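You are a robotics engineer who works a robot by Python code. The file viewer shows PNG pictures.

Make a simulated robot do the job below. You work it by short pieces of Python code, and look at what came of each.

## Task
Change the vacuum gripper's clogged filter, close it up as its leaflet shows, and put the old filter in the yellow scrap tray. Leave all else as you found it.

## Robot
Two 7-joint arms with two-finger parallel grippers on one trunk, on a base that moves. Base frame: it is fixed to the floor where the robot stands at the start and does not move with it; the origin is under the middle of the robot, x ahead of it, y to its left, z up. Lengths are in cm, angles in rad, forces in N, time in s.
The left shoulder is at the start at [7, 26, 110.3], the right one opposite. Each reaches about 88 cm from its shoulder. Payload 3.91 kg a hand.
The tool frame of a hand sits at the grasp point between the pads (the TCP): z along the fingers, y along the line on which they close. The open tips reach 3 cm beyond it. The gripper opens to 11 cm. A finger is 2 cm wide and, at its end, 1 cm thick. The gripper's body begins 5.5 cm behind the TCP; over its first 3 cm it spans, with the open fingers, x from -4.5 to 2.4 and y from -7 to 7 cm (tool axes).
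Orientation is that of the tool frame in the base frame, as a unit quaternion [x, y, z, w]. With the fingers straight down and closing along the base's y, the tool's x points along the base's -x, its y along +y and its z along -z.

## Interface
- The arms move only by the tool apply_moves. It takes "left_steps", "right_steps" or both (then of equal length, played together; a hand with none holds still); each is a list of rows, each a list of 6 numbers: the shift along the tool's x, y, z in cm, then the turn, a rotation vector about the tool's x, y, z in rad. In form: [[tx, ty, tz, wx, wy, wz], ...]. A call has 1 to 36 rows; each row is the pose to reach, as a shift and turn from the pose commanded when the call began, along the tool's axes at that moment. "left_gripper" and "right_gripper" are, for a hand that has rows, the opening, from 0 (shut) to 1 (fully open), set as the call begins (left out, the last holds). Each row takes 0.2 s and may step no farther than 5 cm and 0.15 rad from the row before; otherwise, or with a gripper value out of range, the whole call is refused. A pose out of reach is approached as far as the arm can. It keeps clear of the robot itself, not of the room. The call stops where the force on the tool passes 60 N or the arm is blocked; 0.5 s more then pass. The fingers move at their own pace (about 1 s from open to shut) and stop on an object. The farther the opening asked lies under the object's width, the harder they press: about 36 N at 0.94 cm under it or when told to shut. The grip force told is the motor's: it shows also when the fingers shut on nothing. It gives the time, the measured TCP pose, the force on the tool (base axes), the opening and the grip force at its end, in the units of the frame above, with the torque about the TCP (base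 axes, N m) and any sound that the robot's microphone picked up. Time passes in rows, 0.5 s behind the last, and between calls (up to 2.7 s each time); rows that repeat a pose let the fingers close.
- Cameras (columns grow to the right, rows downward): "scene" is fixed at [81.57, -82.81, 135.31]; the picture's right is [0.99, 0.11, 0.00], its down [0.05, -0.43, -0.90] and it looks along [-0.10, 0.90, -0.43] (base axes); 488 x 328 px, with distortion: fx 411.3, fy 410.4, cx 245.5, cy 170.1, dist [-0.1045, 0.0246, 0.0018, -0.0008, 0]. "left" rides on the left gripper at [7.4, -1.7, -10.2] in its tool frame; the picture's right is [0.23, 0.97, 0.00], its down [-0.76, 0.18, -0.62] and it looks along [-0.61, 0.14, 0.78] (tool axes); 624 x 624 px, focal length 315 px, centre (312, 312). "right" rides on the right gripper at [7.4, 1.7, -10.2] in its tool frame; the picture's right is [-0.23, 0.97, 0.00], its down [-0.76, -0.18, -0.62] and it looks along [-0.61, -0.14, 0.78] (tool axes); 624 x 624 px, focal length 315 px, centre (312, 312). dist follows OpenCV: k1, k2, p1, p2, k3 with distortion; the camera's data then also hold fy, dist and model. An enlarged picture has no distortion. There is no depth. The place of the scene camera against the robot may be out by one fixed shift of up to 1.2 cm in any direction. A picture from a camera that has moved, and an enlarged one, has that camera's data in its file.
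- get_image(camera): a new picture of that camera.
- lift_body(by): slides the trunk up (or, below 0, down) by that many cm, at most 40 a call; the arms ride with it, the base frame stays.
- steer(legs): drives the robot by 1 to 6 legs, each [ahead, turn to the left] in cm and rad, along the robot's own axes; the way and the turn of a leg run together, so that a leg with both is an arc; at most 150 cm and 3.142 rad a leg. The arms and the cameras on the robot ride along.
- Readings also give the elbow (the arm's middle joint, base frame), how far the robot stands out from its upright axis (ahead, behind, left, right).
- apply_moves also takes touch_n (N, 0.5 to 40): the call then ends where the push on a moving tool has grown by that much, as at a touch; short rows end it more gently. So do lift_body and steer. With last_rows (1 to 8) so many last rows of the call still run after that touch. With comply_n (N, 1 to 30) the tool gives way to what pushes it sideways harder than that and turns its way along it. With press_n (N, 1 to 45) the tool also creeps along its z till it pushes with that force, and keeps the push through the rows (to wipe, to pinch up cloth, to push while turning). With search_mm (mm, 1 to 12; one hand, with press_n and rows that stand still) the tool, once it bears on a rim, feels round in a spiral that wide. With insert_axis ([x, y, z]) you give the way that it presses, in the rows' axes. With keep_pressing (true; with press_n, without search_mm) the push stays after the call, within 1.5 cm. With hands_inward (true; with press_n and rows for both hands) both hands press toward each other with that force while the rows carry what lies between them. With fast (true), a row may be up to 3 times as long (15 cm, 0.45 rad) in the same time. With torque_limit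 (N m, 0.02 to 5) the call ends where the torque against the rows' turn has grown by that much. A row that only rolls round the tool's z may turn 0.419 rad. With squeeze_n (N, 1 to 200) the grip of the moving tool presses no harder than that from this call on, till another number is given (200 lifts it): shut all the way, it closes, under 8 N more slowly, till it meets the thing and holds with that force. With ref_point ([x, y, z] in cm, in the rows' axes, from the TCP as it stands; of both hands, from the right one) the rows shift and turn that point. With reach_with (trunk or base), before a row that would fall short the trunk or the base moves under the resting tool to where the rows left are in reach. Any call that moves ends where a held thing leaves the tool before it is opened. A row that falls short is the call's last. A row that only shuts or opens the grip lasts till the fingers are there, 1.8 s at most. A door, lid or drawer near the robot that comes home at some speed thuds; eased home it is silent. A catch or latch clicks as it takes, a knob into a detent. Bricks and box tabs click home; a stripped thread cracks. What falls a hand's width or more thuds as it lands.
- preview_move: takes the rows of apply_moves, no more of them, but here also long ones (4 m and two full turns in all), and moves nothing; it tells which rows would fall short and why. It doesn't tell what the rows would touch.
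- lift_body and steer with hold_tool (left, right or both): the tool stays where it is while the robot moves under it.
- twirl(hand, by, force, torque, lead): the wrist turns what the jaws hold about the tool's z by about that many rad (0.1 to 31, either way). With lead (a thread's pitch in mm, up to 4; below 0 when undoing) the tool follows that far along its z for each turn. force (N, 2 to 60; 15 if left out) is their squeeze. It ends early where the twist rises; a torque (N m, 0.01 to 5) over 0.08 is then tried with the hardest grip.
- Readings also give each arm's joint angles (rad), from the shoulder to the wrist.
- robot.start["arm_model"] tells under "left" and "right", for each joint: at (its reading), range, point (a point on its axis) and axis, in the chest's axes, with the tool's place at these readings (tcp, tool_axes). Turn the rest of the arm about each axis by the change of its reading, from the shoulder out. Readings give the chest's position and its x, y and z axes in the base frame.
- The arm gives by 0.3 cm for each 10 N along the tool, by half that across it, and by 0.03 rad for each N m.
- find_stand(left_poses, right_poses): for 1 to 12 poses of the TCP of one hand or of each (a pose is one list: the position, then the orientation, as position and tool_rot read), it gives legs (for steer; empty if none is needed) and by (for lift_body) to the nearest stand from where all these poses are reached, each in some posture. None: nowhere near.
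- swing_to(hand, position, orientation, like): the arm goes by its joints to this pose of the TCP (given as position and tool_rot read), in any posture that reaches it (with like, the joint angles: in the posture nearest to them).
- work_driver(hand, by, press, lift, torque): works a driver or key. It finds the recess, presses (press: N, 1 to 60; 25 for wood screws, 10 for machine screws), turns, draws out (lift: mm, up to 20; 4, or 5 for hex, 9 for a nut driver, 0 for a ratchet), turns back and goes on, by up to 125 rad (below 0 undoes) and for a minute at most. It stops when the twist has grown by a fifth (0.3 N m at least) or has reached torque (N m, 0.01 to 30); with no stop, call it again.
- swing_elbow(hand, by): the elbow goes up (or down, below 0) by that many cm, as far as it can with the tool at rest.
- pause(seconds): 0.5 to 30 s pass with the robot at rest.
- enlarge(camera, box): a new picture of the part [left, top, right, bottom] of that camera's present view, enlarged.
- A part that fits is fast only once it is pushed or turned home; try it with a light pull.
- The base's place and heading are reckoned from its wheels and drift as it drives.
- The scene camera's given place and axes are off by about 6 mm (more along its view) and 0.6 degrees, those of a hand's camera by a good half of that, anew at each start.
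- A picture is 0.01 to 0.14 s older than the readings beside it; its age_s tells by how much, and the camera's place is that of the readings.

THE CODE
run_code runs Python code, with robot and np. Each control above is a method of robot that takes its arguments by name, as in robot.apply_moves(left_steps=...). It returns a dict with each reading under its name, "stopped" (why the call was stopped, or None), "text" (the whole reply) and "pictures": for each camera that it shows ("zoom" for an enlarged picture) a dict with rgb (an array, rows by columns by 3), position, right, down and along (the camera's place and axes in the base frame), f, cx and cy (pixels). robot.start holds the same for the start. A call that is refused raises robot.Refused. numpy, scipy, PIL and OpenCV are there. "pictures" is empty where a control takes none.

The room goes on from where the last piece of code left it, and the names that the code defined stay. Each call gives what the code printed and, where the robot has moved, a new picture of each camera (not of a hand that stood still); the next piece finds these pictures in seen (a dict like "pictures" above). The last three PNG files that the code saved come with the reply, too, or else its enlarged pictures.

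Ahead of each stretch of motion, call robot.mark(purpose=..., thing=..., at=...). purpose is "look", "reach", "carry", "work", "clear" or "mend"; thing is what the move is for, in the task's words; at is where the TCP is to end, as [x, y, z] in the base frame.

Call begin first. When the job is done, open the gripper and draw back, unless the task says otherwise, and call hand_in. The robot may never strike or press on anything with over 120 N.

Request:
begin()

```text
The code runs in /workdir/runs/start0.
clock: 0.0
left_position: [37.8, 8.3, 115.48]
left_tool_rot: [-0.001, 1.0, 0.0, 0.0]
left_ft_force: [-1.2, 0.4, 0.4]
left_ft_torque: [0.01, 0.01, 0.01]
left_finger_gap: 11.01
left_grasp_force: 0.1
left_joint angles: [2.442, 0.255, -1.58, 1.913, -1.461, 0.862, -3.005]
left_elbow: [31.03, 32.41, 139.08]
right_position: [52.36, -35.75, 108.08]
right_tool_rot: [0.0, 1.0, -0.001, 0.0]
right_ft_force: [0.7, 0.1, -0.4]
right_ft_torque: [0.03, 0.02, -0.03]
right_finger_gap: 11.01
right_grasp_force: 0.0
right_joint angles: [2.421, 0.611, -2.241, 1.595, -1.459, 0.66, 2.36]
right_elbow: [29.85, -45.74, 133.32]
trunk travel left (down, up): [-61.3, 32.7]
robot x, y, heading: [0.14, -0.15, 0.003]
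stands out: [57.8, 28.4, 37.9, 54.1]
chest position: [0.06, -0.06, 110.28]
chest axes: [[1.0, 0.0, -0.0002], [0.0, 1.0, 0.0001], [0.0002, -0.0001, 1.0]]
at 0 s; pictures: scene, right, left
```

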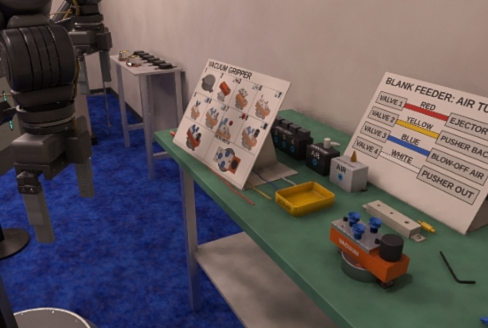

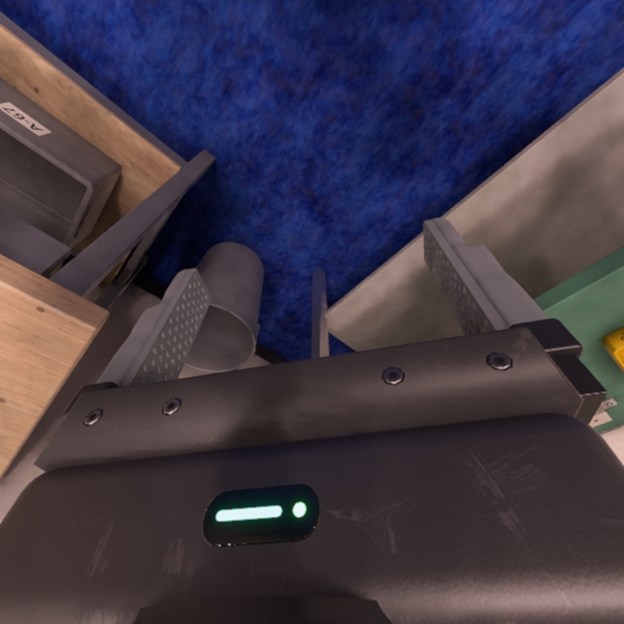

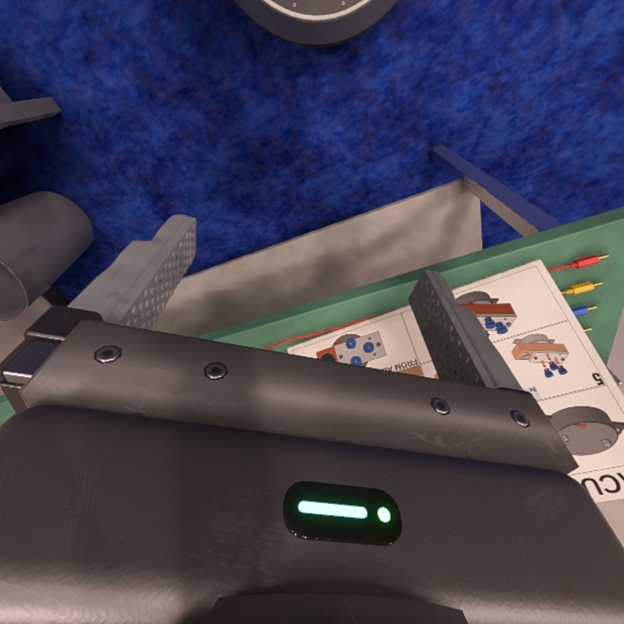

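```python
from PIL import Image
import cv2
def save(p,name):
    Image.fromarray(p['rgb']).save(name)
r=robot.enlarge(camera="scene",box=[170,50,300,195]); save(r['pictures']['zoom'],'a.png')
print({k:v for k,v in r['pictures']['zoom'].items() if k!='rgb'}, r['pictures']['zoom']['rgb'].shape)
r=robot.enlarge(camera="scene",box=[320,190,430,300]); save(r['pictures']['zoom'],'b.png')
r=robot.enlarge(camera="scene",box=[270,100,488,328]); save(r['pictures']['zoom'],'c.png')
print(robot.start.keys())
print(robot.start['arm_model'])
```

```text
{'position': array([ 81.57, -82.81, 135.31]), 'right': array([0.9944, 0.1054, 0.    ]), 'down': array([ 0.0457, -0.431 , -0.9012]), 'along': array([-0.095 ,  0.8962, -0.4334]), 'f': 915.5, 'cx': 267.5, 'cy': 271.7, 'age_s': 0.087} (327, 488, 3)
dict_keys(['stopped', 'text', 'clock', 'left_position', 'left_tool_rot', 'left_ft_force', 'left_ft_torque', 'left_finger_gap', 'left_grasp_force', 'left_joint angles', 'left_elbow', 'right_position', 'right_tool_rot', 'right_ft_force', 'right_ft_torque', 'right_finger_gap', 'right_grasp_force', 'right_joint angles', 'right_elbow', 'trunk travel left (down, up)', 'robot x, y, heading', 'stands out', 'chest position', 'chest axes', 'pictures', 'arm_model'])
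{'left': {'at': [2.44137, 0.25464, -1.579, 1.91306, -1.45997, 0.86289, -3.00581], 'range': [[-1.15192, 2.96706], [-0.40143, 2.56563], [-2.56563, 2.56563], [0.03491, 2.51327], [-1.46608, 1.46608], [-2.00713, 2.00713], [-3.00197, 3.00197]], 'point': [[6.98, 18.79, 0.01], [6.98, 26.03, 0.01], [14.06, 28.89, 8.41], [31.1, 32.56, 28.59], [31.92, 9.18, 29.28], [37.76, 8.38, 24.25], [37.77, 8.38, 18.75]], 'axis': [[0.0, -1.0, 0.0001], [-0.7648, 0.0001, 0.6442], [-0.6234, -0.2521, -0.7401], [0.7635, 0.0079, -0.6458], [-0.6439, 0.0874, -0.7601], [0.1345, 0.9909, -0.0001], [-0.0005, 0.0001, 1.0]], 'slides': [False, False, False, False, False, False, False], 'tcp': [37.77, 8.38, 5.25], 'tool_axes': [[-1.0, -0.0009, -0.0005], [-0.0009, 1.0, -0.0001], [0.0005, -0.0001, -1.0]]}, 'right': {'at': [2.4206, 0.61052, -2.24083, 1.59593, -1.45997, 0.66043, 2.35899], 'range': [[-1.15192, 2.96706], [-0.40143, 2.56563], [-2.56563, 2.56563], [0.03491, 2.51327], [-1.46608, 1.46608], [-2.00713, 2.00713], [-3.00197, 3.00197]], 'point': [[6.98, -18.77, 0.01], [6.98, -26.0, 0.01], [13.12, -32.51, 7.0], [29.81, -45.7, 23.08], [48.94, -32.2, 22.95], [52.31, -35.55, 16.82], [52.31, -35.56, 11.32]], 'axis': [[0.0, -1.0, 0.0001], [0.7512, -0.0001, -0.6601], [0.5408, -0.5732, 0.6156], [-0.3538, 0.5089, 0.7847], [0.5598, -0.5569, 0.6136], [0.7056, 0.7086, -0.0005], [-0.0002, -0.0005, -1.0]], 'slides': [False, False, False, False, False, False, False], 'tcp': [52.3, -35.56, -2.18], 'tool_axes': [[-1.0, 0.0006, 0.0002], [0.0006, 1.0, -0.0005], [-0.0002, -0.0005, -1.0]]}}
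at 0 s; pictures: a.png, b.png, c.png
```

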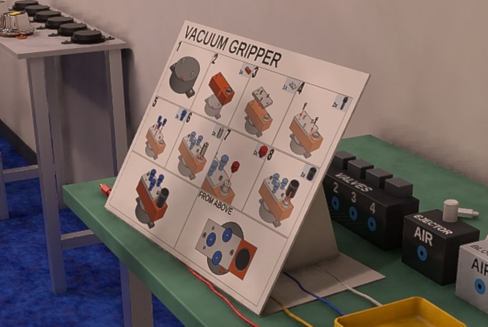

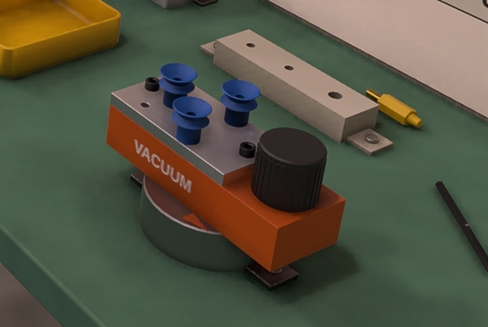

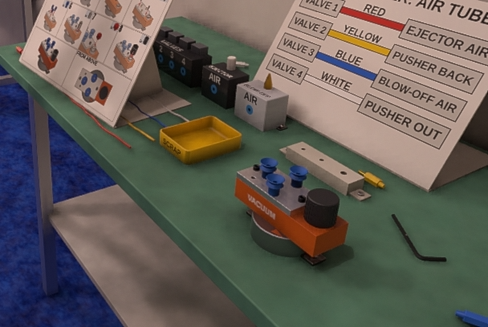

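```python
def zoom(cam,box,name,scale=2):
    r=robot.enlarge(camera=cam,box=box); p=r['pictures']['zoom']
    im=Image.fromarray(p['rgb']); im=im.resize((int(im.width*scale),int(im.height*scale)),Image.LANCZOS); im.save(name)
    return p
z1=zoom('scene',[205,72,290,130],'a.png')
z2=zoom('scene',[190,92,275,152],'b.png')
z3=zoom('scene',[400,265,488,328],'c.png')
```

```text
at 0 s; pictures: a.png, b.png, c.png
```

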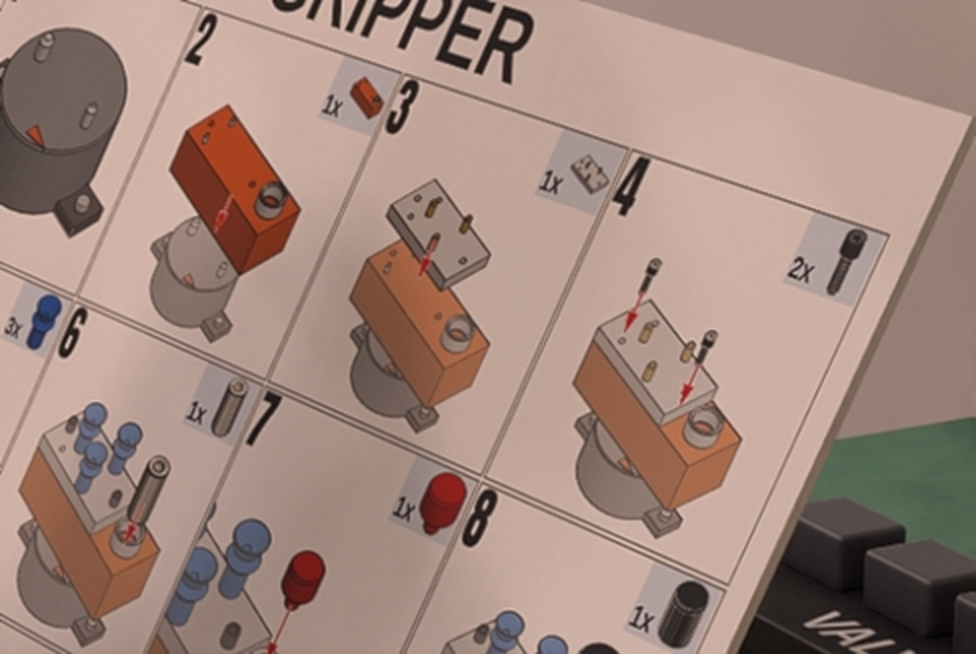

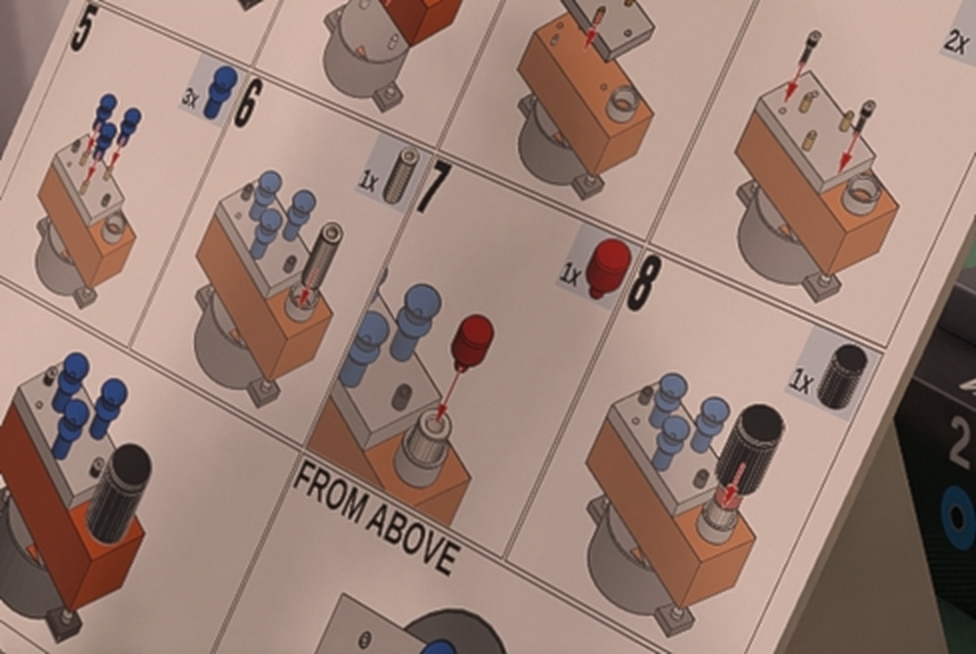

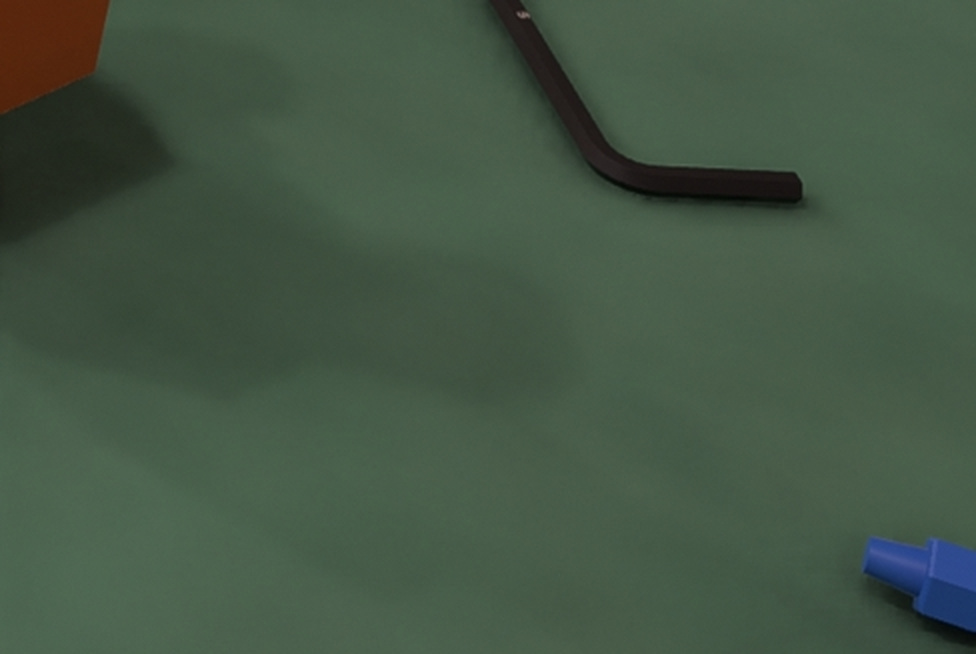

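```python
z1=zoom('scene',[212,105,272,146],'a.png')
z2=zoom('scene',[175,115,265,190],'b.png')
z3=zoom('scene',[325,205,425,290],'c.png')
```

```text
at 0 s; pictures: a.png, b.png, c.png
```

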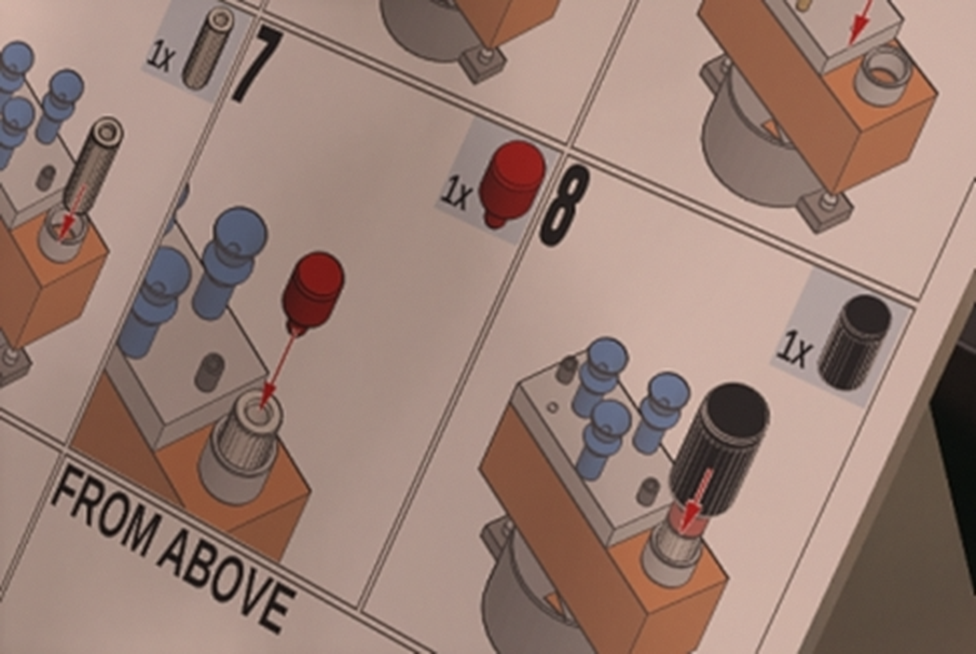

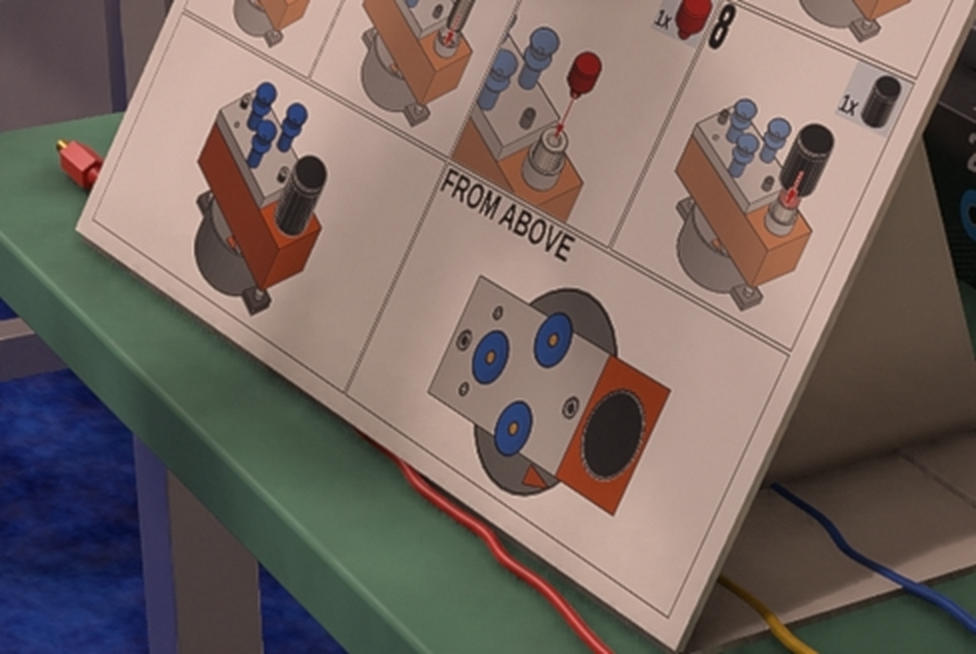

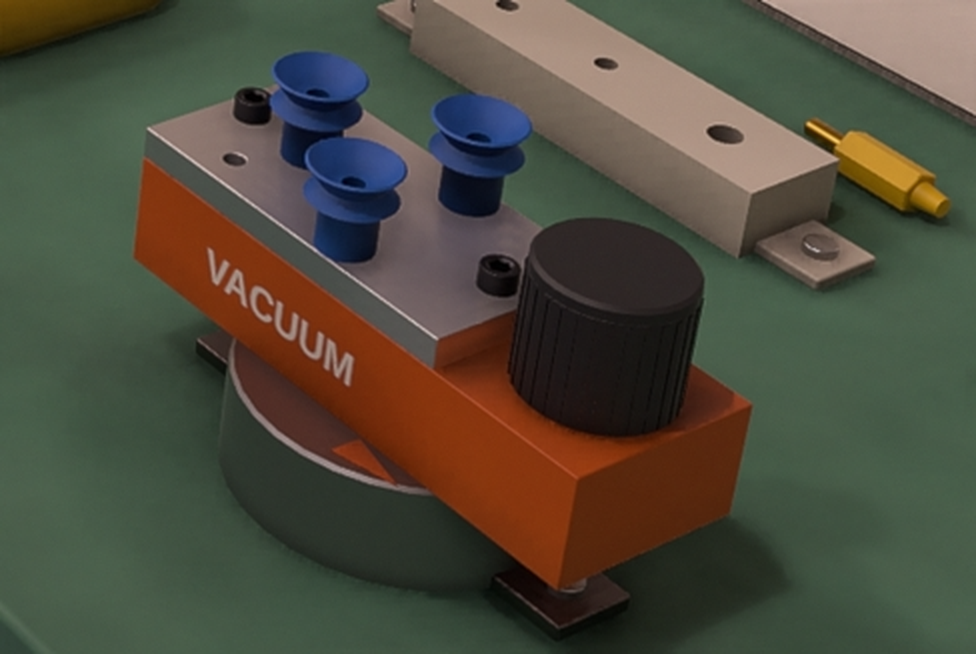

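```python
z1=zoom('scene',[255,115,385,225],'a.png')
z2=zoom('right',[500,230,624,450],'b.png',1.3)
z3=zoom('left',[420,200,624,520],'c.png',1.3)
```

```text
at 0 s; pictures: a.png, b.png, c.png
```

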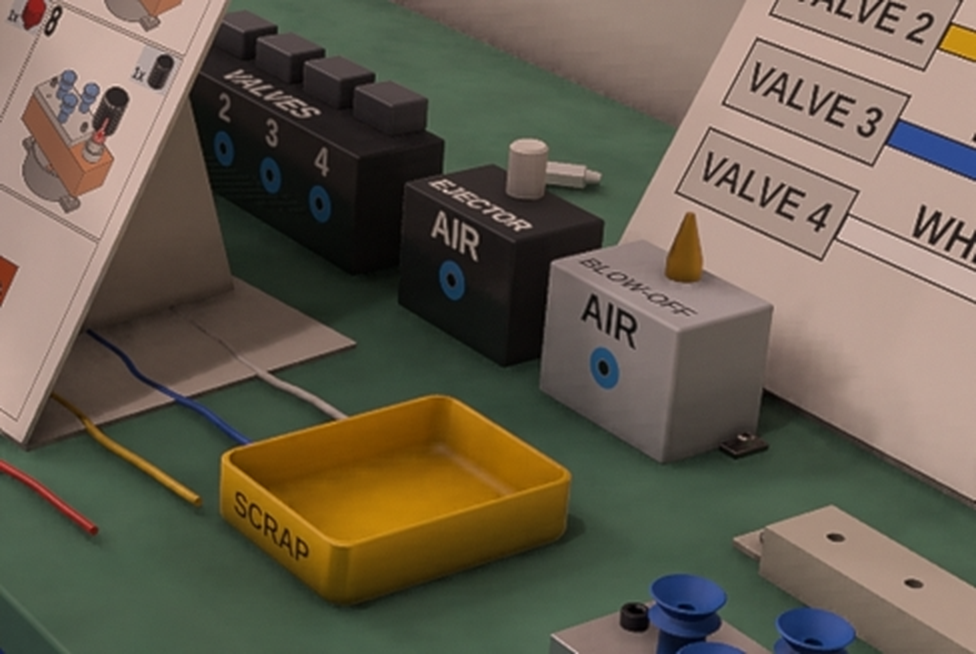

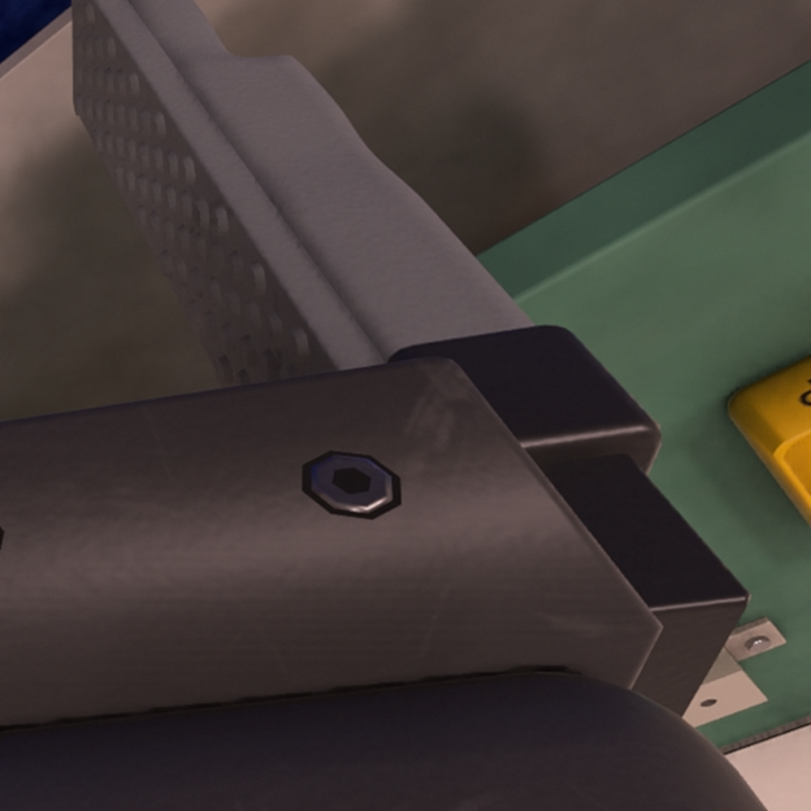

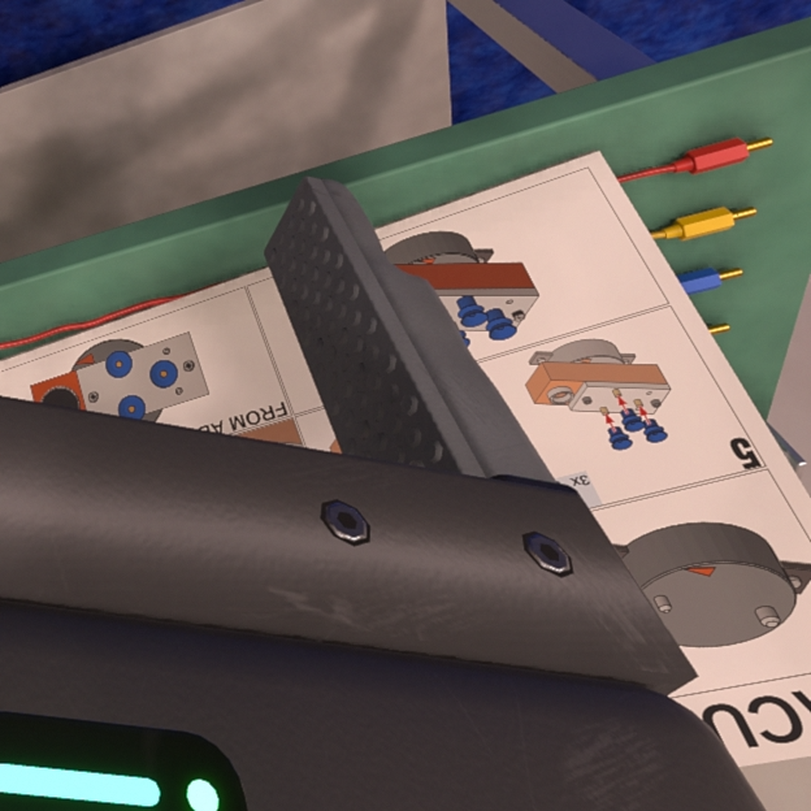

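```python
from scipy.spatial.transform import Rotation as R, Slerp
np.set_printoptions(precision=2,suppress=True)
def ray(p,u,v):
    if p.get('dist') is not None:
        K=np.array([[p['f'],0,p['cx']],[0,p.get('fy',p['f']),p['cy']],[0,0,1]])
        x,y=cv2.undistortPoints(np.array([[[u,v]]],float),K,np.array(p['dist'],float))[0,0]
    else:
        x=(u-p['cx'])/p['f']; y=(v-p['cy'])/p.get('fy',p['f'])
    d=np.array(p['along'])+x*np.array(p['right'])+y*np.array(p['down'])
    return np.array(p['position'],float), d/np.linalg.norm(d)
def onz(p,u,v,z):
    o,d=ray(p,u,v); return o+d*(z-o[2])/d[2]
def tri(*rays):
    A=np.zeros((3,3));b=np.zeros(3)
    for o,d in rays:
        M=np.eye(3)-np.outer(d,d);A+=M;b+=M@o
    x=np.linalg.solve(A,b)
    return x,[float(np.linalg.norm(np.cross(x-o,d))) for o,d in rays]
def proj(p,X):
    d=np.array(X,float)-np.array(p['position'])
    c=np.array([d@p['right'],d@p['down'],d@p['along']])
    if p.get('dist') is not None:
        K=np.array([[p['f'],0,p['cx']],[0,p.get('fy',p['f']),p['cy']],[0,0,1]])
        return cv2.projectPoints(c[None,None],np.zeros(3),np.zeros(3),K,np.array(p['dist'],float))[0][0,0]
    return np.array([p['cx']+p['f']*c[0]/c[2],p['cy']+p.get('fy',p['f'])*c[1]/c[2]])
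P0=robot.start['pictures']
for k in P0: print(k,{a:b for a,b in P0[k].items() if a!='rgb'})
zt,zr,zl=z1,z2,z3
zb=zoom('scene',[175,115,265,190],'b.png')
# leaflet bottom-left corner
print(tri(ray(zb,76/2,230/2),ray(zl,599/1.3,152/1.3)))
# red plug tip
print(tri(ray(zb,59/2,142/2),ray(zl,771/1.3,143/1.3)))
# manifold hole
print(tri(ray(zt,836/2,537/2),ray(zr,709/1.3,702/1.3)))
```

```text
scene {'position': array([ 81.57, -82.81, 135.31]), 'right': array([0.99, 0.11, 0.  ]), 'down': array([ 0.05, -0.43, -0.9 ]), 'along': array([-0.1 ,  0.9 , -0.43]), 'f': 411.3, 'cx': 245.5, 'cy': 170.1, 'fy': 410.4, 'dist': array([-0.1 ,  0.02,  0.  , -0.  ,  0.  ]), 'model': 'radial', 'age_s': 0.087}
right {'position': array([ 45.03, -33.71, 118.2 ]), 'right': array([ 0.23,  0.97, -0.  ]), 'down': array([ 0.76, -0.18,  0.62]), 'along': array([ 0.61, -0.14, -0.78]), 'f': 315.4, 'cx': 312.0, 'cy': 312.0, 'age_s': 0.081}
left {'position': array([ 30.41,   6.63, 125.74]), 'right': array([-0.23,  0.97,  0.  ]), 'down': array([0.76, 0.18, 0.62]), 'along': array([ 0.61,  0.14, -0.78]), 'f': 315.4, 'cx': 312.0, 'cy': 312.0, 'age_s': 0.095}
(array([44.11, 43.46, 84.75]), [1.0631734409653975, 1.0631734409654177])
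(array([41.19, 51.81, 85.3 ]), [1.1362130671682444, 1.1362130671682509])
(array([104.34,   3.55,  86.3 ]), [0.3613130555023951, 0.3613130555023986])
at 0 s; pictures: b.png
```

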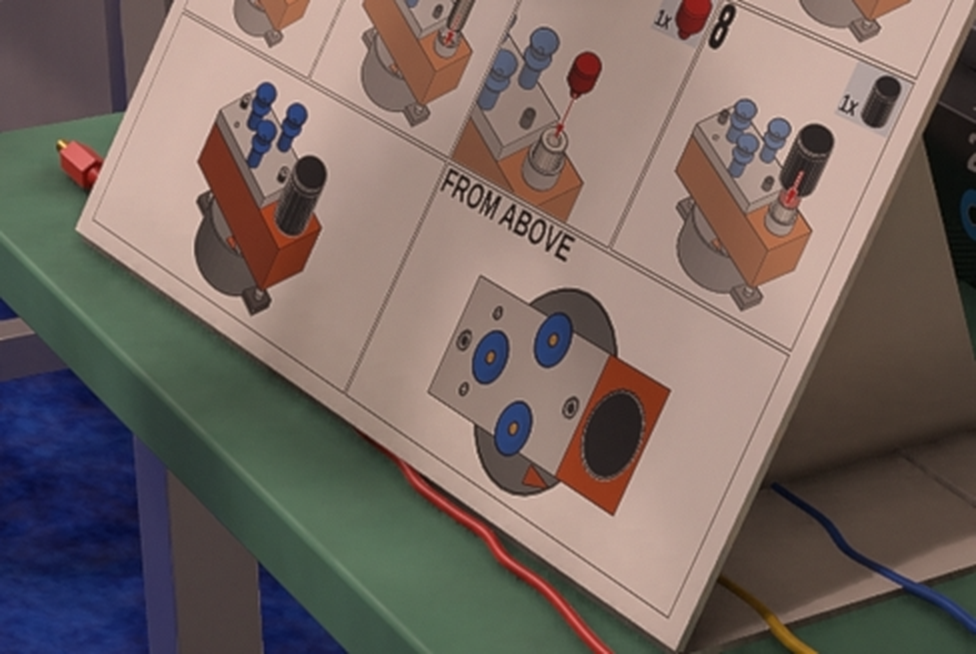

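```python
S=P0['scene'];Rr=P0['right'];L=P0['left']
H=84.3
for n,(u,v,z) in dict(corner=(154,133,H),edge=(355,327,H),edge2=(250,227,H),tray=(305,198,H+3),fl=(358,276,H),cap=(392,240,H+11),key=(458,281,H),blue=(483,321,H),leafR=(244,190,H),leafL=(173,142,H),board=(466,234,H)).items():
    print(n,onz(S,u,v,z))
print('left cam edge',onz(L,623,222,H),onz(L,250,345,H))
print('right cam edge',onz(Rr,623,265,H),onz(Rr,545,311,H))
print('legs floor', onz(L,437,150,0), onz(Rr,319,270,0), onz(Rr,207,153,0), onz(S,195,308,0))
print('bin', onz(Rr,232,250,0))
for z in (75,85,90): print('wood table corner',z,onz(Rr,108,312,z),onz(Rr,0,255,z),onz(Rr,0,478,z))
# top-down mosaics
def ortho(p,z,x0,x1,y0,y1,res):
    xs=np.arange(x1,x0,-res); ys=np.arange(y1,y0,-res)
    X,Y=np.meshgrid(xs,ys,indexing='ij')
    D=np.stack([X,Y,np.full_like(X,z)],-1)-p['position']
    c=np.stack([D@p['right'],D@p['down'],D@p['along']],-1)
    x=c[...,0]/c[...,2];y=c[...,1]/c[...,2]
    if p.get('dist') is not None:
        k=p['dist'];r2=x*x+y*y;f=1+k[0]*r2+k[1]*r2*r2;x,y=x*f+2*k[2]*x*y+k[3]*(r2+2*x*x),y*f+k[2]*(r2+2*y*y)+2*k[3]*x*y
    u=(p['cx']+p['f']*x).astype(np.float32);v=(p['cy']+p.get('fy',p['f'])*y).astype(np.float32)
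    u[c[...,2]<=0]=-1
    return cv2.remap(p['rgb'],u,v,cv2.INTER_LINEAR)
Image.fromarray(np.hstack([ortho(p,H,0.,170.,-120.,80.,0.4) for p in (S,Rr,L)])).save('a.png')
Image.fromarray(np.hstack([ortho(p,0,0.,170.,-120.,80.,0.4) for p in (S,Rr,L)])).save('b.png')
```

```text
corner [34.87 49.58 84.3 ]
edge [ 94.15 -33.65  84.3 ]
edge2 [74.47 -6.32 84.3 ]
tray [86.65  2.78 87.3 ]
fl [ 96.28 -20.84  84.3 ]
cap [100.11 -24.41  95.3 ]
key [115.1  -20.84  84.3 ]
blue [115.93 -30.88  84.3 ]
leafR [71.26 10.73 84.3 ]
leafL [43.93 41.79 84.3 ]
board [122.49  -4.64  84.3 ]
left cam edge [37.47 52.1  84.3 ] [72.66  4.93 84.3 ]
right cam edge [72.69 -1.04 84.3 ] [78.27 -8.76 84.3 ]
legs floor [44.63 56.55  0.  ] [114.54 -46.9    0.  ] [ 60.75 -74.36   0.  ] [44.45 51.96  0.  ]
bin [ 97.06 -79.96   0.  ]
wood table corner 75 [ 70.4  -76.33  75.  ] [ 56.81 -85.57  75.  ] [ 119.5  -147.63   75.  ]
wood table corner 85 [ 64.53 -66.47  85.  ] [ 54.09 -73.56  85.  ] [ 102.26 -121.26   85.  ]
wood table corner 90 [ 61.59 -61.53  90.  ] [ 52.72 -67.56  90.  ] [  93.64 -108.07   90.  ]
at 0 s; pictures: a.png, b.png
```

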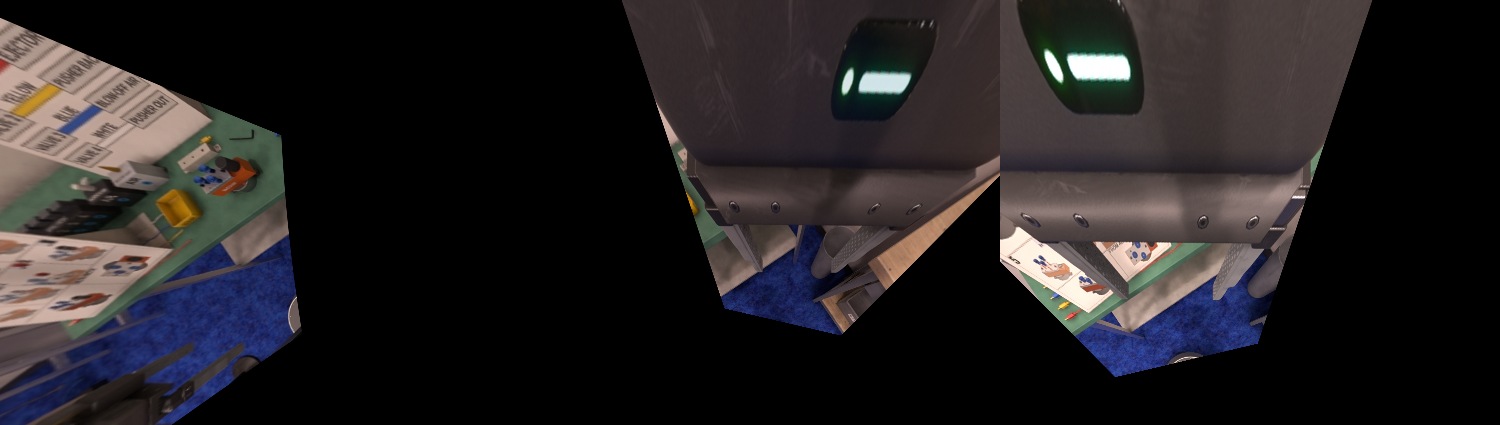

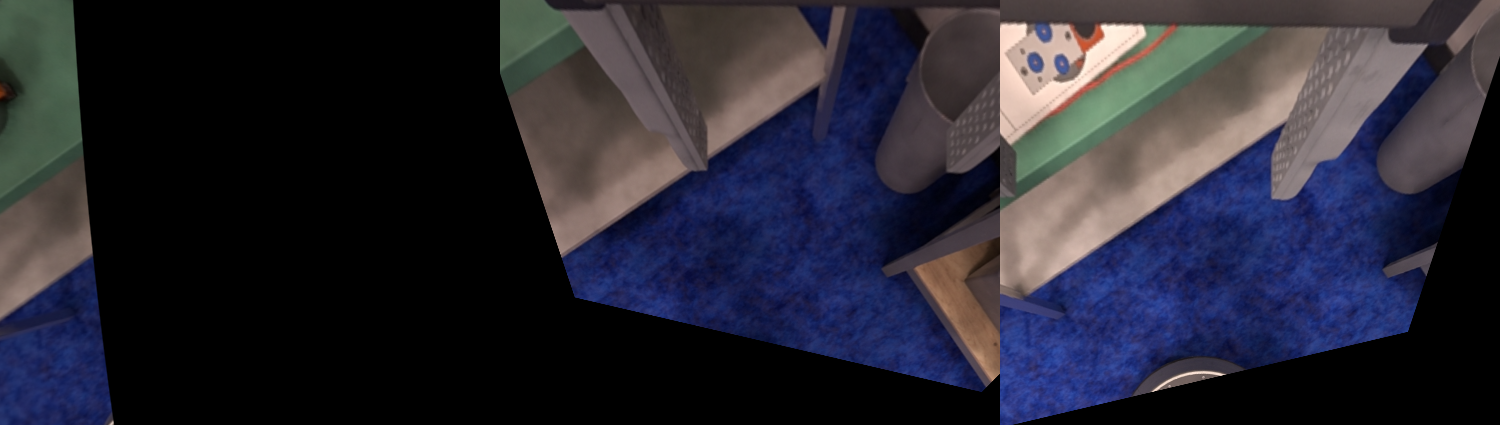

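```python
from scipy.optimize import least_squares
AM=robot.start['arm_model']
def fk(side,q):
    m=AM[side];T=np.eye(4);pts=[]
    for i in range(7):
        p=np.array(m['point'][i]);pts.append(T[:3,:3]@p+T[:3,3])
        Ri=R.from_rotvec(np.array(m['axis'][i])*(q[i]-m['at'][i])).as_matrix()
        Ti=np.eye(4);Ti[:3,:3]=Ri;Ti[:3,3]=p-Ri@p;T=T@Ti
    return T[:3,:3]@np.array(m['tcp'])+T[:3,3], T[:3,:3]@np.array(m['tool_axes']).T, pts
def down(yaw): return R.from_euler('z',yaw)*R.from_quat([0,1,0,0])
def ik(side,pos,rot,stand,q0=None,w=0.02):
    x,y,h,z=stand
    Rb=R.from_euler('z',h)
    p=Rb.inv().apply(np.array(pos)-[x,y,z]);M=(Rb.inv()*rot)
    rg=np.array(AM[side]['range']);q0=np.clip(AM[side]['at'] if q0 is None else q0,rg[:,0]+1e-3,rg[:,1]-1e-3)
    def f(q):
        a,B,_=fk(side,q)
        return np.r_[a-p,30*(R.from_matrix(B)*M.inv()).as_rotvec(),w*(q-q0)]
    s=least_squares(f,q0,bounds=(rg[:,0],rg[:,1]))
    return s.x,float(np.linalg.norm(s.fun[:6])),Rb.apply(fk(side,s.x)[2][3])+[x,y,z]
for st in [(42,-28,0,110.3),(42,-28,0,125),(42,-28,0.2,110.3),(45,-32,0.3,110.3),(45,-32,0.3,125)]:
    print(st)
    for side,pos,yaw in [('right',(100,-24,94),0.6),('right',(100,-24,94),0.),('right',(87,3,90),0.6),('right',(112,-42,88),0.3),('left',(100,-24,94),0),('left',(100,-24,94),-0.6),('left',(87,3,90),0)]:
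        q,e,el=ik(side,pos,down(yaw),st);print('  ',side,pos,yaw,q,round(e,2),el)
print(robot.find_stand(right_poses=[[100,-24,94,*down(0.6).as_quat()],[87,3,90,*down(0.6).as_quat()],[112,-42,88,*down(0.3).as_quat()]],left_poses=[[100,-24,94,*down(0).as_quat()]])['text'])
```

```text
(42, -28, 0, 110.3)
   right (100, -24, 94) 0.6 [ 2.02 -0.26 -2.17  1.07 -1.13  0.72  2.33] 0.0 [ 82.03 -41.65 124.32]
   right (100, -24, 94) 0.0 [ 1.98 -0.26 -2.07  1.01 -1.25  0.65  2.85] 0.0 [ 82.57 -41.76 123.09]
   right (87, 3, 90) 0.6 [ 1.79 -0.4  -1.66  1.23 -1.21  0.21  2.67] 12.02 [ 81.85 -36.37 117.42]
   right (112, -42, 88) 0.3 [ 1.8  -0.14 -2.57  0.63 -1.02  0.94  2.2 ] 0.0 [ 85.84 -47.13 116.28]
   left (100, -24, 94) 0 [ 2.23 -0.17 -2.57  1.44 -0.49  0.77 -3.  ] 0.13 [ 79.75 -10.1  131.01]
   left (100, -24, 94) -0.6 [ 2.41 -0.29 -2.57  1.69 -0.27  0.59 -3.  ] 12.5 [ 74.78 -14.39 135.23]
   left (87, 3, 90) 0 [ 1.92  0.73 -1.8   2.36 -1.47  0.11 -3.  ] 6.57 [ 77.55  21.1  119.95]
(42, -28, 0, 125)
   right (100, -24, 94) 0.6 [ 1.74 -0.28 -2.23  1.02 -1.02  0.49  2.36] 0.0 [ 84.49 -41.22 129.16]
   right (100, -24, 94) 0.0 [ 1.7  -0.27 -2.13  0.98 -1.12  0.43  2.88] 0.0 [ 84.73 -41.56 127.93]
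   right (87, 3, 90) 0.6 [ 1.32 -0.4  -1.56  1.08 -1.28 -0.26  2.38] 12.33 [ 81.59 -36.36 116.85]
   right (112, -42, 88) 0.3 [ 1.48 -0.17 -2.57  0.39 -0.94  0.82  2.17] 0.62 [ 85.6  -45.82 119.24]
   left (100, -24, 94) 0 [ 1.94 -0.19 -2.57  1.41 -0.54  0.49 -3.  ] 1.32 [ 84.32 -10.59 135.88]
   left (100, -24, 94) -0.6 [ 2.12 -0.35 -2.57  1.72 -0.45  0.25 -3.  ] 13.84 [ 80.22 -16.39 141.05]
   left (87, 3, 90) 0 [ 1.94  0.38 -2.57  2.19 -0.81 -0.2  -3.  ] 7.4 [ 83.19  10.65 135.56]
(42, -28, 0.2, 110.3)
   right (100, -24, 94) 0.6 [ 2.03  0.06 -2.07  1.4  -1.18  0.53  2.49] 0.0 [ 87.95 -44.92 125.73]
   right (100, -24, 94) 0.0 [ 1.93  0.09 -1.88  1.34 -1.39  0.41  3.  ] 0.0 [ 89.26 -45.54 122.78]
   right (87, 3, 90) 0.6 [ 1.81 -0.4  -1.73  1.07 -1.32  0.29  2.68] 5.81 [ 82.66 -28.32 117.74]
   right (112, -42, 88) 0.3 [ 1.9   0.29 -2.32  1.09 -1.12  0.57  2.29] 0.0 [ 90.6  -53.35 120.35]
   left (100, -24, 94) 0 [ 2.2  -0.4  -2.57  1.2  -0.4   0.9  -3.  ] 0.95 [ 75.57 -11.3  128.19]
   left (100, -24, 94) -0.6 [ 2.38 -0.4  -2.57  1.44 -0.05  0.8  -3.  ] 12.59 [ 71.91 -12.04 133.21]
   left (87, 3, 90) 0 [ 2.34  0.12 -2.57  2.12 -0.59  0.23 -3.  ] 8.03 [ 71.54   7.54 134.59]
(45, -32, 0.3, 110.3)
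   right (100, -24, 94) 0.6 [ 2.04  0.13 -2.02  1.56 -1.19  0.47  2.68] 0.0 [ 92.9  -46.75 126.17]
   right (100, -24, 94) 0.0 [ 1.9   0.12 -1.82  1.33 -1.47  0.41  3.  ] 2.94 [ 94.31 -45.58 121.92]
   right (87, 3, 90) 0.6 [ 1.81 -0.4  -1.73  1.06 -1.33  0.3   2.77] 5.56 [ 85.49 -28.26 117.76]
   right (112, -42, 88) 0.3 [ 1.95  0.45 -2.23  1.39 -1.15  0.42  2.49] 0.0 [ 95.44 -58.47 121.5 ]
   left (100, -24, 94) 0 [ 2.26 -0.4  -2.56  1.31 -0.31  0.85 -3.  ] 1.26 [ 75.66 -12.39 129.9 ]
   left (100, -24, 94) -0.6 [ 2.42 -0.4  -2.57  1.47  0.05  0.83 -3.  ] 13.22 [ 72.34 -13.39 134.13]
   left (87, 3, 90) 0 [ 2.35  0.07 -2.57  2.15 -0.57  0.2  -3.  ] 9.89 [ 71.2    4.25 135.08]
(45, -32, 0.3, 125)
   right (100, -24, 94) 0.6 [ 1.77  0.11 -2.11  1.51 -1.06  0.22  2.68] 0.0 [ 95.59 -45.09 130.88]
   right (100, -24, 94) 0.0 [ 1.52  0.16 -1.66  1.32 -1.47 -0.    3.  ] 1.75 [ 96.34 -46.49 122.84]
   right (87, 3, 90) 0.6 [ 1.39 -0.4  -1.61  0.9  -1.36 -0.16  2.55] 5.96 [ 85.73 -28.15 118.96]
   right (112, -42, 88) 0.3 [ 1.67  0.42 -2.26  1.27 -0.97  0.27  2.48] 0.0 [ 97.24 -56.78 126.42]
   left (100, -24, 94) 0 [ 1.98 -0.4  -2.57  1.35 -0.39  0.53 -3.  ] 3.68 [ 79.76 -11.09 136.15]
   left (100, -24, 94) -0.6 [ 2.18 -0.4  -2.57  1.62 -0.17  0.41 -3.  ] 17.38 [ 77.08 -11.92 142.29]
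   left (87, 3, 90) 0 [ 1.97  0.03 -2.57  2.06 -0.69 -0.11 -3.  ] 10.41 [ 78.4    5.12 137.35]
legs: [[60.0, 0.0], [0.0, -0.262]]
by: 20.0
at 0 s; pictures: scene
```

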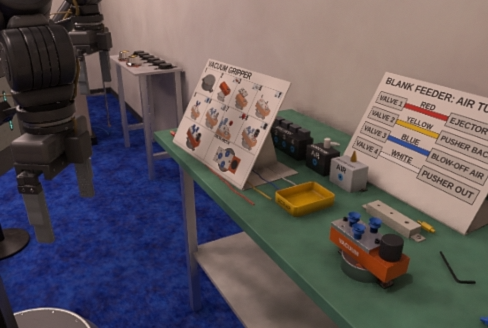

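```python
HD=0.606
tv=np.array([np.sin(HD),-np.cos(HD)]);nv=np.array([np.cos(HD),np.sin(HD)])
def tn(t,n): return t*tv+n*nv
def marg(side,q):
    rg=np.array(AM[side]['range']);return float(np.min(np.minimum(q-rg[:,0],rg[:,1]-q)))
seed={'right':np.array([1.6,0.3,-1.9,1.6,-1.0,0.2,1.0]),'left':np.array([1.6,0.3,-1.9,1.6,-1.0,0.2,-1.0])}
for t,n,h,z in [(58,25,.606,110.3),(58,25,.606,130),(58,25,.45,130),(50,25,.3,130),(50,25,.3,110.3),(45,25,.2,130),(40,25,.1,130)]:
    st=(*tn(t,n),h,z);print((t,n),np.array(st))
    for side,pos,yaw in [('right',(100,-24,94),2.2),('right',(87,3,90),2.2),('right',(112,-42,88),2.2),('left',(100,-24,94),2.2),('left',(87,3,90),2.2),('left',(112,-42,88),2.2)]:
        q,e,el=ik(side,pos,down(yaw),st,seed[side]);print('  ',side,pos,yaw,q,round(e,2),round(marg(side,q),2),el)
```

```text
(58, 25) [ 53.58 -33.43   0.61 110.3 ]
   right (100, -24, 94) 2.2 [ 2.04  0.5  -1.85  2.17 -1.3   0.31  1.63] 0.0 0.17 [108.65 -45.86 125.31]
   right (87, 3, 90) 2.2 [ 1.86 -0.3  -1.8   1.26 -1.35  0.36  1.55] 0.0 0.1 [ 93.88 -19.83 119.82]
   right (112, -42, 88) 2.2 [ 1.97  1.05 -1.98  2.1  -1.43  0.14  0.99] 0.0 0.04 [108.53 -65.17 117.56]
   left (100, -24, 94) 2.2 [ 1.95 -0.4  -1.7   1.27 -1.35  0.4  -1.41] 2.61 0.0 [ 80.36  -4.64 122.26]
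   left (87, 3, 90) 2.2 [ 1.96  0.26 -1.93  1.9  -1.21  0.28 -1.5 ] 0.0 0.26 [ 69.26  17.5  123.53]
   left (112, -42, 88) 2.2 [ 1.69 -0.4  -1.63  1.26 -1.11  0.09 -1.41] 19.12 0.0 [ 81.99  -3.53 114.12]
(58, 25) [ 53.58 -33.43   0.61 130.  ]
   right (100, -24, 94) 2.2 [ 1.62  0.45 -2.03  2.03 -1.16 -0.15  1.52] 0.0 0.31 [111.08 -42.11 130.39]
   right (87, 3, 90) 2.2 [ 1.47 -0.36 -2.    1.05 -1.18  0.1   1.43] 0.0 0.04 [ 92.91 -18.19 125.15]
   right (112, -42, 88) 2.2 [ 1.54  0.96 -2.15  1.86 -0.99 -0.18  0.84] 0.0 0.41 [110.53 -61.37 127.68]
   left (100, -24, 94) 2.2 [ 1.33 -0.4  -1.59  1.08 -1.47 -0.23 -1.66] 3.07 0.0 [ 81.39  -3.95 122.08]
   left (87, 3, 90) 2.2 [ 1.6   0.18 -2.15  1.71 -0.99 -0.04 -1.61] 0.0 0.41 [ 73.15  16.84 129.52]
   left (112, -42, 88) 2.2 [ 0.98 -0.4  -1.39  1.01 -1.09 -0.64 -2.06] 19.25 0.0 [ 77.67  -6.49 111.61]
(58, 25) [ 53.58 -33.43   0.45 130.  ]
   right (100, -24, 94) 2.2 [ 1.61  0.26 -2.    1.86 -1.16 -0.08  1.4 ] 0.0 0.31 [107.82 -43.85 130.23]
   right (87, 3, 90) 2.2 [ 1.24 -0.4  -1.55  0.91 -1.42 -0.34  1.1 ] 3.3 0.0 [ 92.11 -24.11 119.  ]
   right (112, -42, 88) 2.2 [ 1.55  0.71 -2.14  1.72 -0.99 -0.1   0.81] 0.0 0.42 [108.37 -61.09 127.68]
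   left (100, -24, 94) 2.2 [ 1.64 -0.38 -2.08  1.26 -1.07  0.22 -1.28] 0.0 0.02 [ 86.5   -7.16 130.75]
   left (87, 3, 90) 2.2 [ 1.59  0.38 -2.15  1.87 -1.02 -0.14 -1.52] 0.0 0.42 [ 75.9   19.36 129.16]
   left (112, -42, 88) 2.2 [ 1.09 -0.4  -1.41  0.88 -1.17 -0.54 -1.92] 14.74 0.0 [ 83.25  -9.75 114.86]
(50, 25) [ 49.03 -26.86   0.3  130.  ]
   right (100, -24, 94) 2.2 [ 1.62  0.26 -2.02  1.73 -1.13 -0.01  1.13] 0.0 0.33 [101.08 -45.16 130.67]
   right (87, 3, 90) 2.2 [ 1.23 -0.4  -1.55  0.93 -1.44 -0.34  0.97] 2.45 0.0 [ 88.49 -23.4  118.94]
   right (112, -42, 88) 2.2 [ 1.57  0.58 -2.2   1.43 -0.94  0.08  0.55] 0.0 0.37 [100.45 -57.58 128.05]
   left (100, -24, 94) 2.2 [ 1.52 -0.4  -1.93  0.96 -1.27  0.15 -1.42] 0.0 0.0 [ 85.25  -6.68 127.1 ]
   left (87, 3, 90) 2.2 [ 1.58  0.37 -2.12  1.89 -1.04 -0.16 -1.34] 0.0 0.42 [ 79.3   21.52 128.67]
   left (112, -42, 88) 2.2 [ 1.08 -0.4  -1.28  0.75 -1.11 -0.61 -2.  ] 16.38 0.0 [ 81.98  -7.76 114.98]
(50, 25) [ 49.03 -26.86   0.3  110.3 ]
   right (100, -24, 94) 2.2 [ 1.99  0.3  -1.85  1.85 -1.32  0.35  1.2 ] 0.0 0.15 [ 98.44 -47.63 124.75]
   right (87, 3, 90) 2.2 [ 1.81 -0.4  -1.68  1.2  -1.42  0.27  1.29] 1.83 0.0 [ 89.44 -23.12 118.03]
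   right (112, -42, 88) 2.2 [ 1.93  0.66 -2.08  1.63 -1.28  0.27  0.61] 0.0 0.19 [ 98.31 -60.77 120.17]
   left (100, -24, 94) 2.2 [ 2.03 -0.38 -1.96  1.18 -1.21  0.61 -1.23] 0.0 0.03 [ 82.62  -6.55 124.41]
   left (87, 3, 90) 2.2 [ 1.97  0.44 -1.92  2.1  -1.25  0.23 -1.18] 0.0 0.22 [ 75.56  22.86 123.05]
   left (112, -42, 88) 2.2 [ 1.71 -0.4  -1.71  0.99 -1.14  0.17 -1.36] 15.53 0.0 [ 85.07  -6.9  114.68]
(45, 25) [ 46.18 -22.75   0.2  130.  ]
   right (100, -24, 94) 2.2 [ 1.63  0.22 -2.05  1.6  -1.11  0.05  0.95] 0.0 0.36 [ 96.08 -44.77 130.95]
   right (87, 3, 90) 2.2 [ 1.23 -0.4  -1.55  0.93 -1.45 -0.34  0.87] 2.32 0.0 [ 85.8  -23.25 118.96]
   right (112, -42, 88) 2.2 [ 1.56  0.43 -2.28  1.18 -0.9   0.24  0.41] 0.0 0.29 [ 95.53 -53.34 127.79]
   left (100, -24, 94) 2.2 [ 1.42 -0.4  -1.71  0.73 -1.4  -0.03 -1.57] 0.53 0.0 [ 83.87  -6.52 124.51]
   left (87, 3, 90) 2.2 [ 1.57  0.37 -2.11  1.89 -1.05 -0.16 -1.24] 0.0 0.41 [ 81.15  22.31 128.48]
   left (112, -42, 88) 2.2 [ 1.01 -0.4  -1.02  0.65 -1.01 -0.82 -2.23] 17.18 0.0 [ 80.23  -6.87 113.54]
(40, 25) [ 43.33 -18.64   0.1  130.  ]
   right (100, -24, 94) 2.2 [ 1.64  0.15 -2.09  1.43 -1.08  0.14  0.76] 0.0 0.39 [ 90.81 -43.09 131.17]
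   right (87, 3, 90) 2.2 [ 1.24 -0.4  -1.55  0.92 -1.44 -0.33  0.75] 2.45 0.0 [ 82.74 -23.09 119.05]
   right (112, -42, 88) 2.2 [ 1.54  0.23 -2.47  0.85 -0.79  0.52  0.33] 0.0 0.09 [ 90.54 -46.92 126.45]
   left (100, -24, 94) 2.2 [ 1.48 -0.4  -1.9   0.7  -1.29  0.17 -1.47] 1.35 0.0 [ 82.72  -6.1  126.01]
   left (87, 3, 90) 2.2 [ 1.57  0.37 -2.1   1.87 -1.06 -0.15 -1.15] 0.0 0.41 [ 82.6   22.76 128.35]
   left (112, -42, 88) 2.2 [ 0.99 -0.4  -0.81  0.58 -0.87 -0.96 -2.46] 17.88 0.0 [ 78.76  -5.86 113.15]
at 0 s; pictures: none, as the robot has not moved
```

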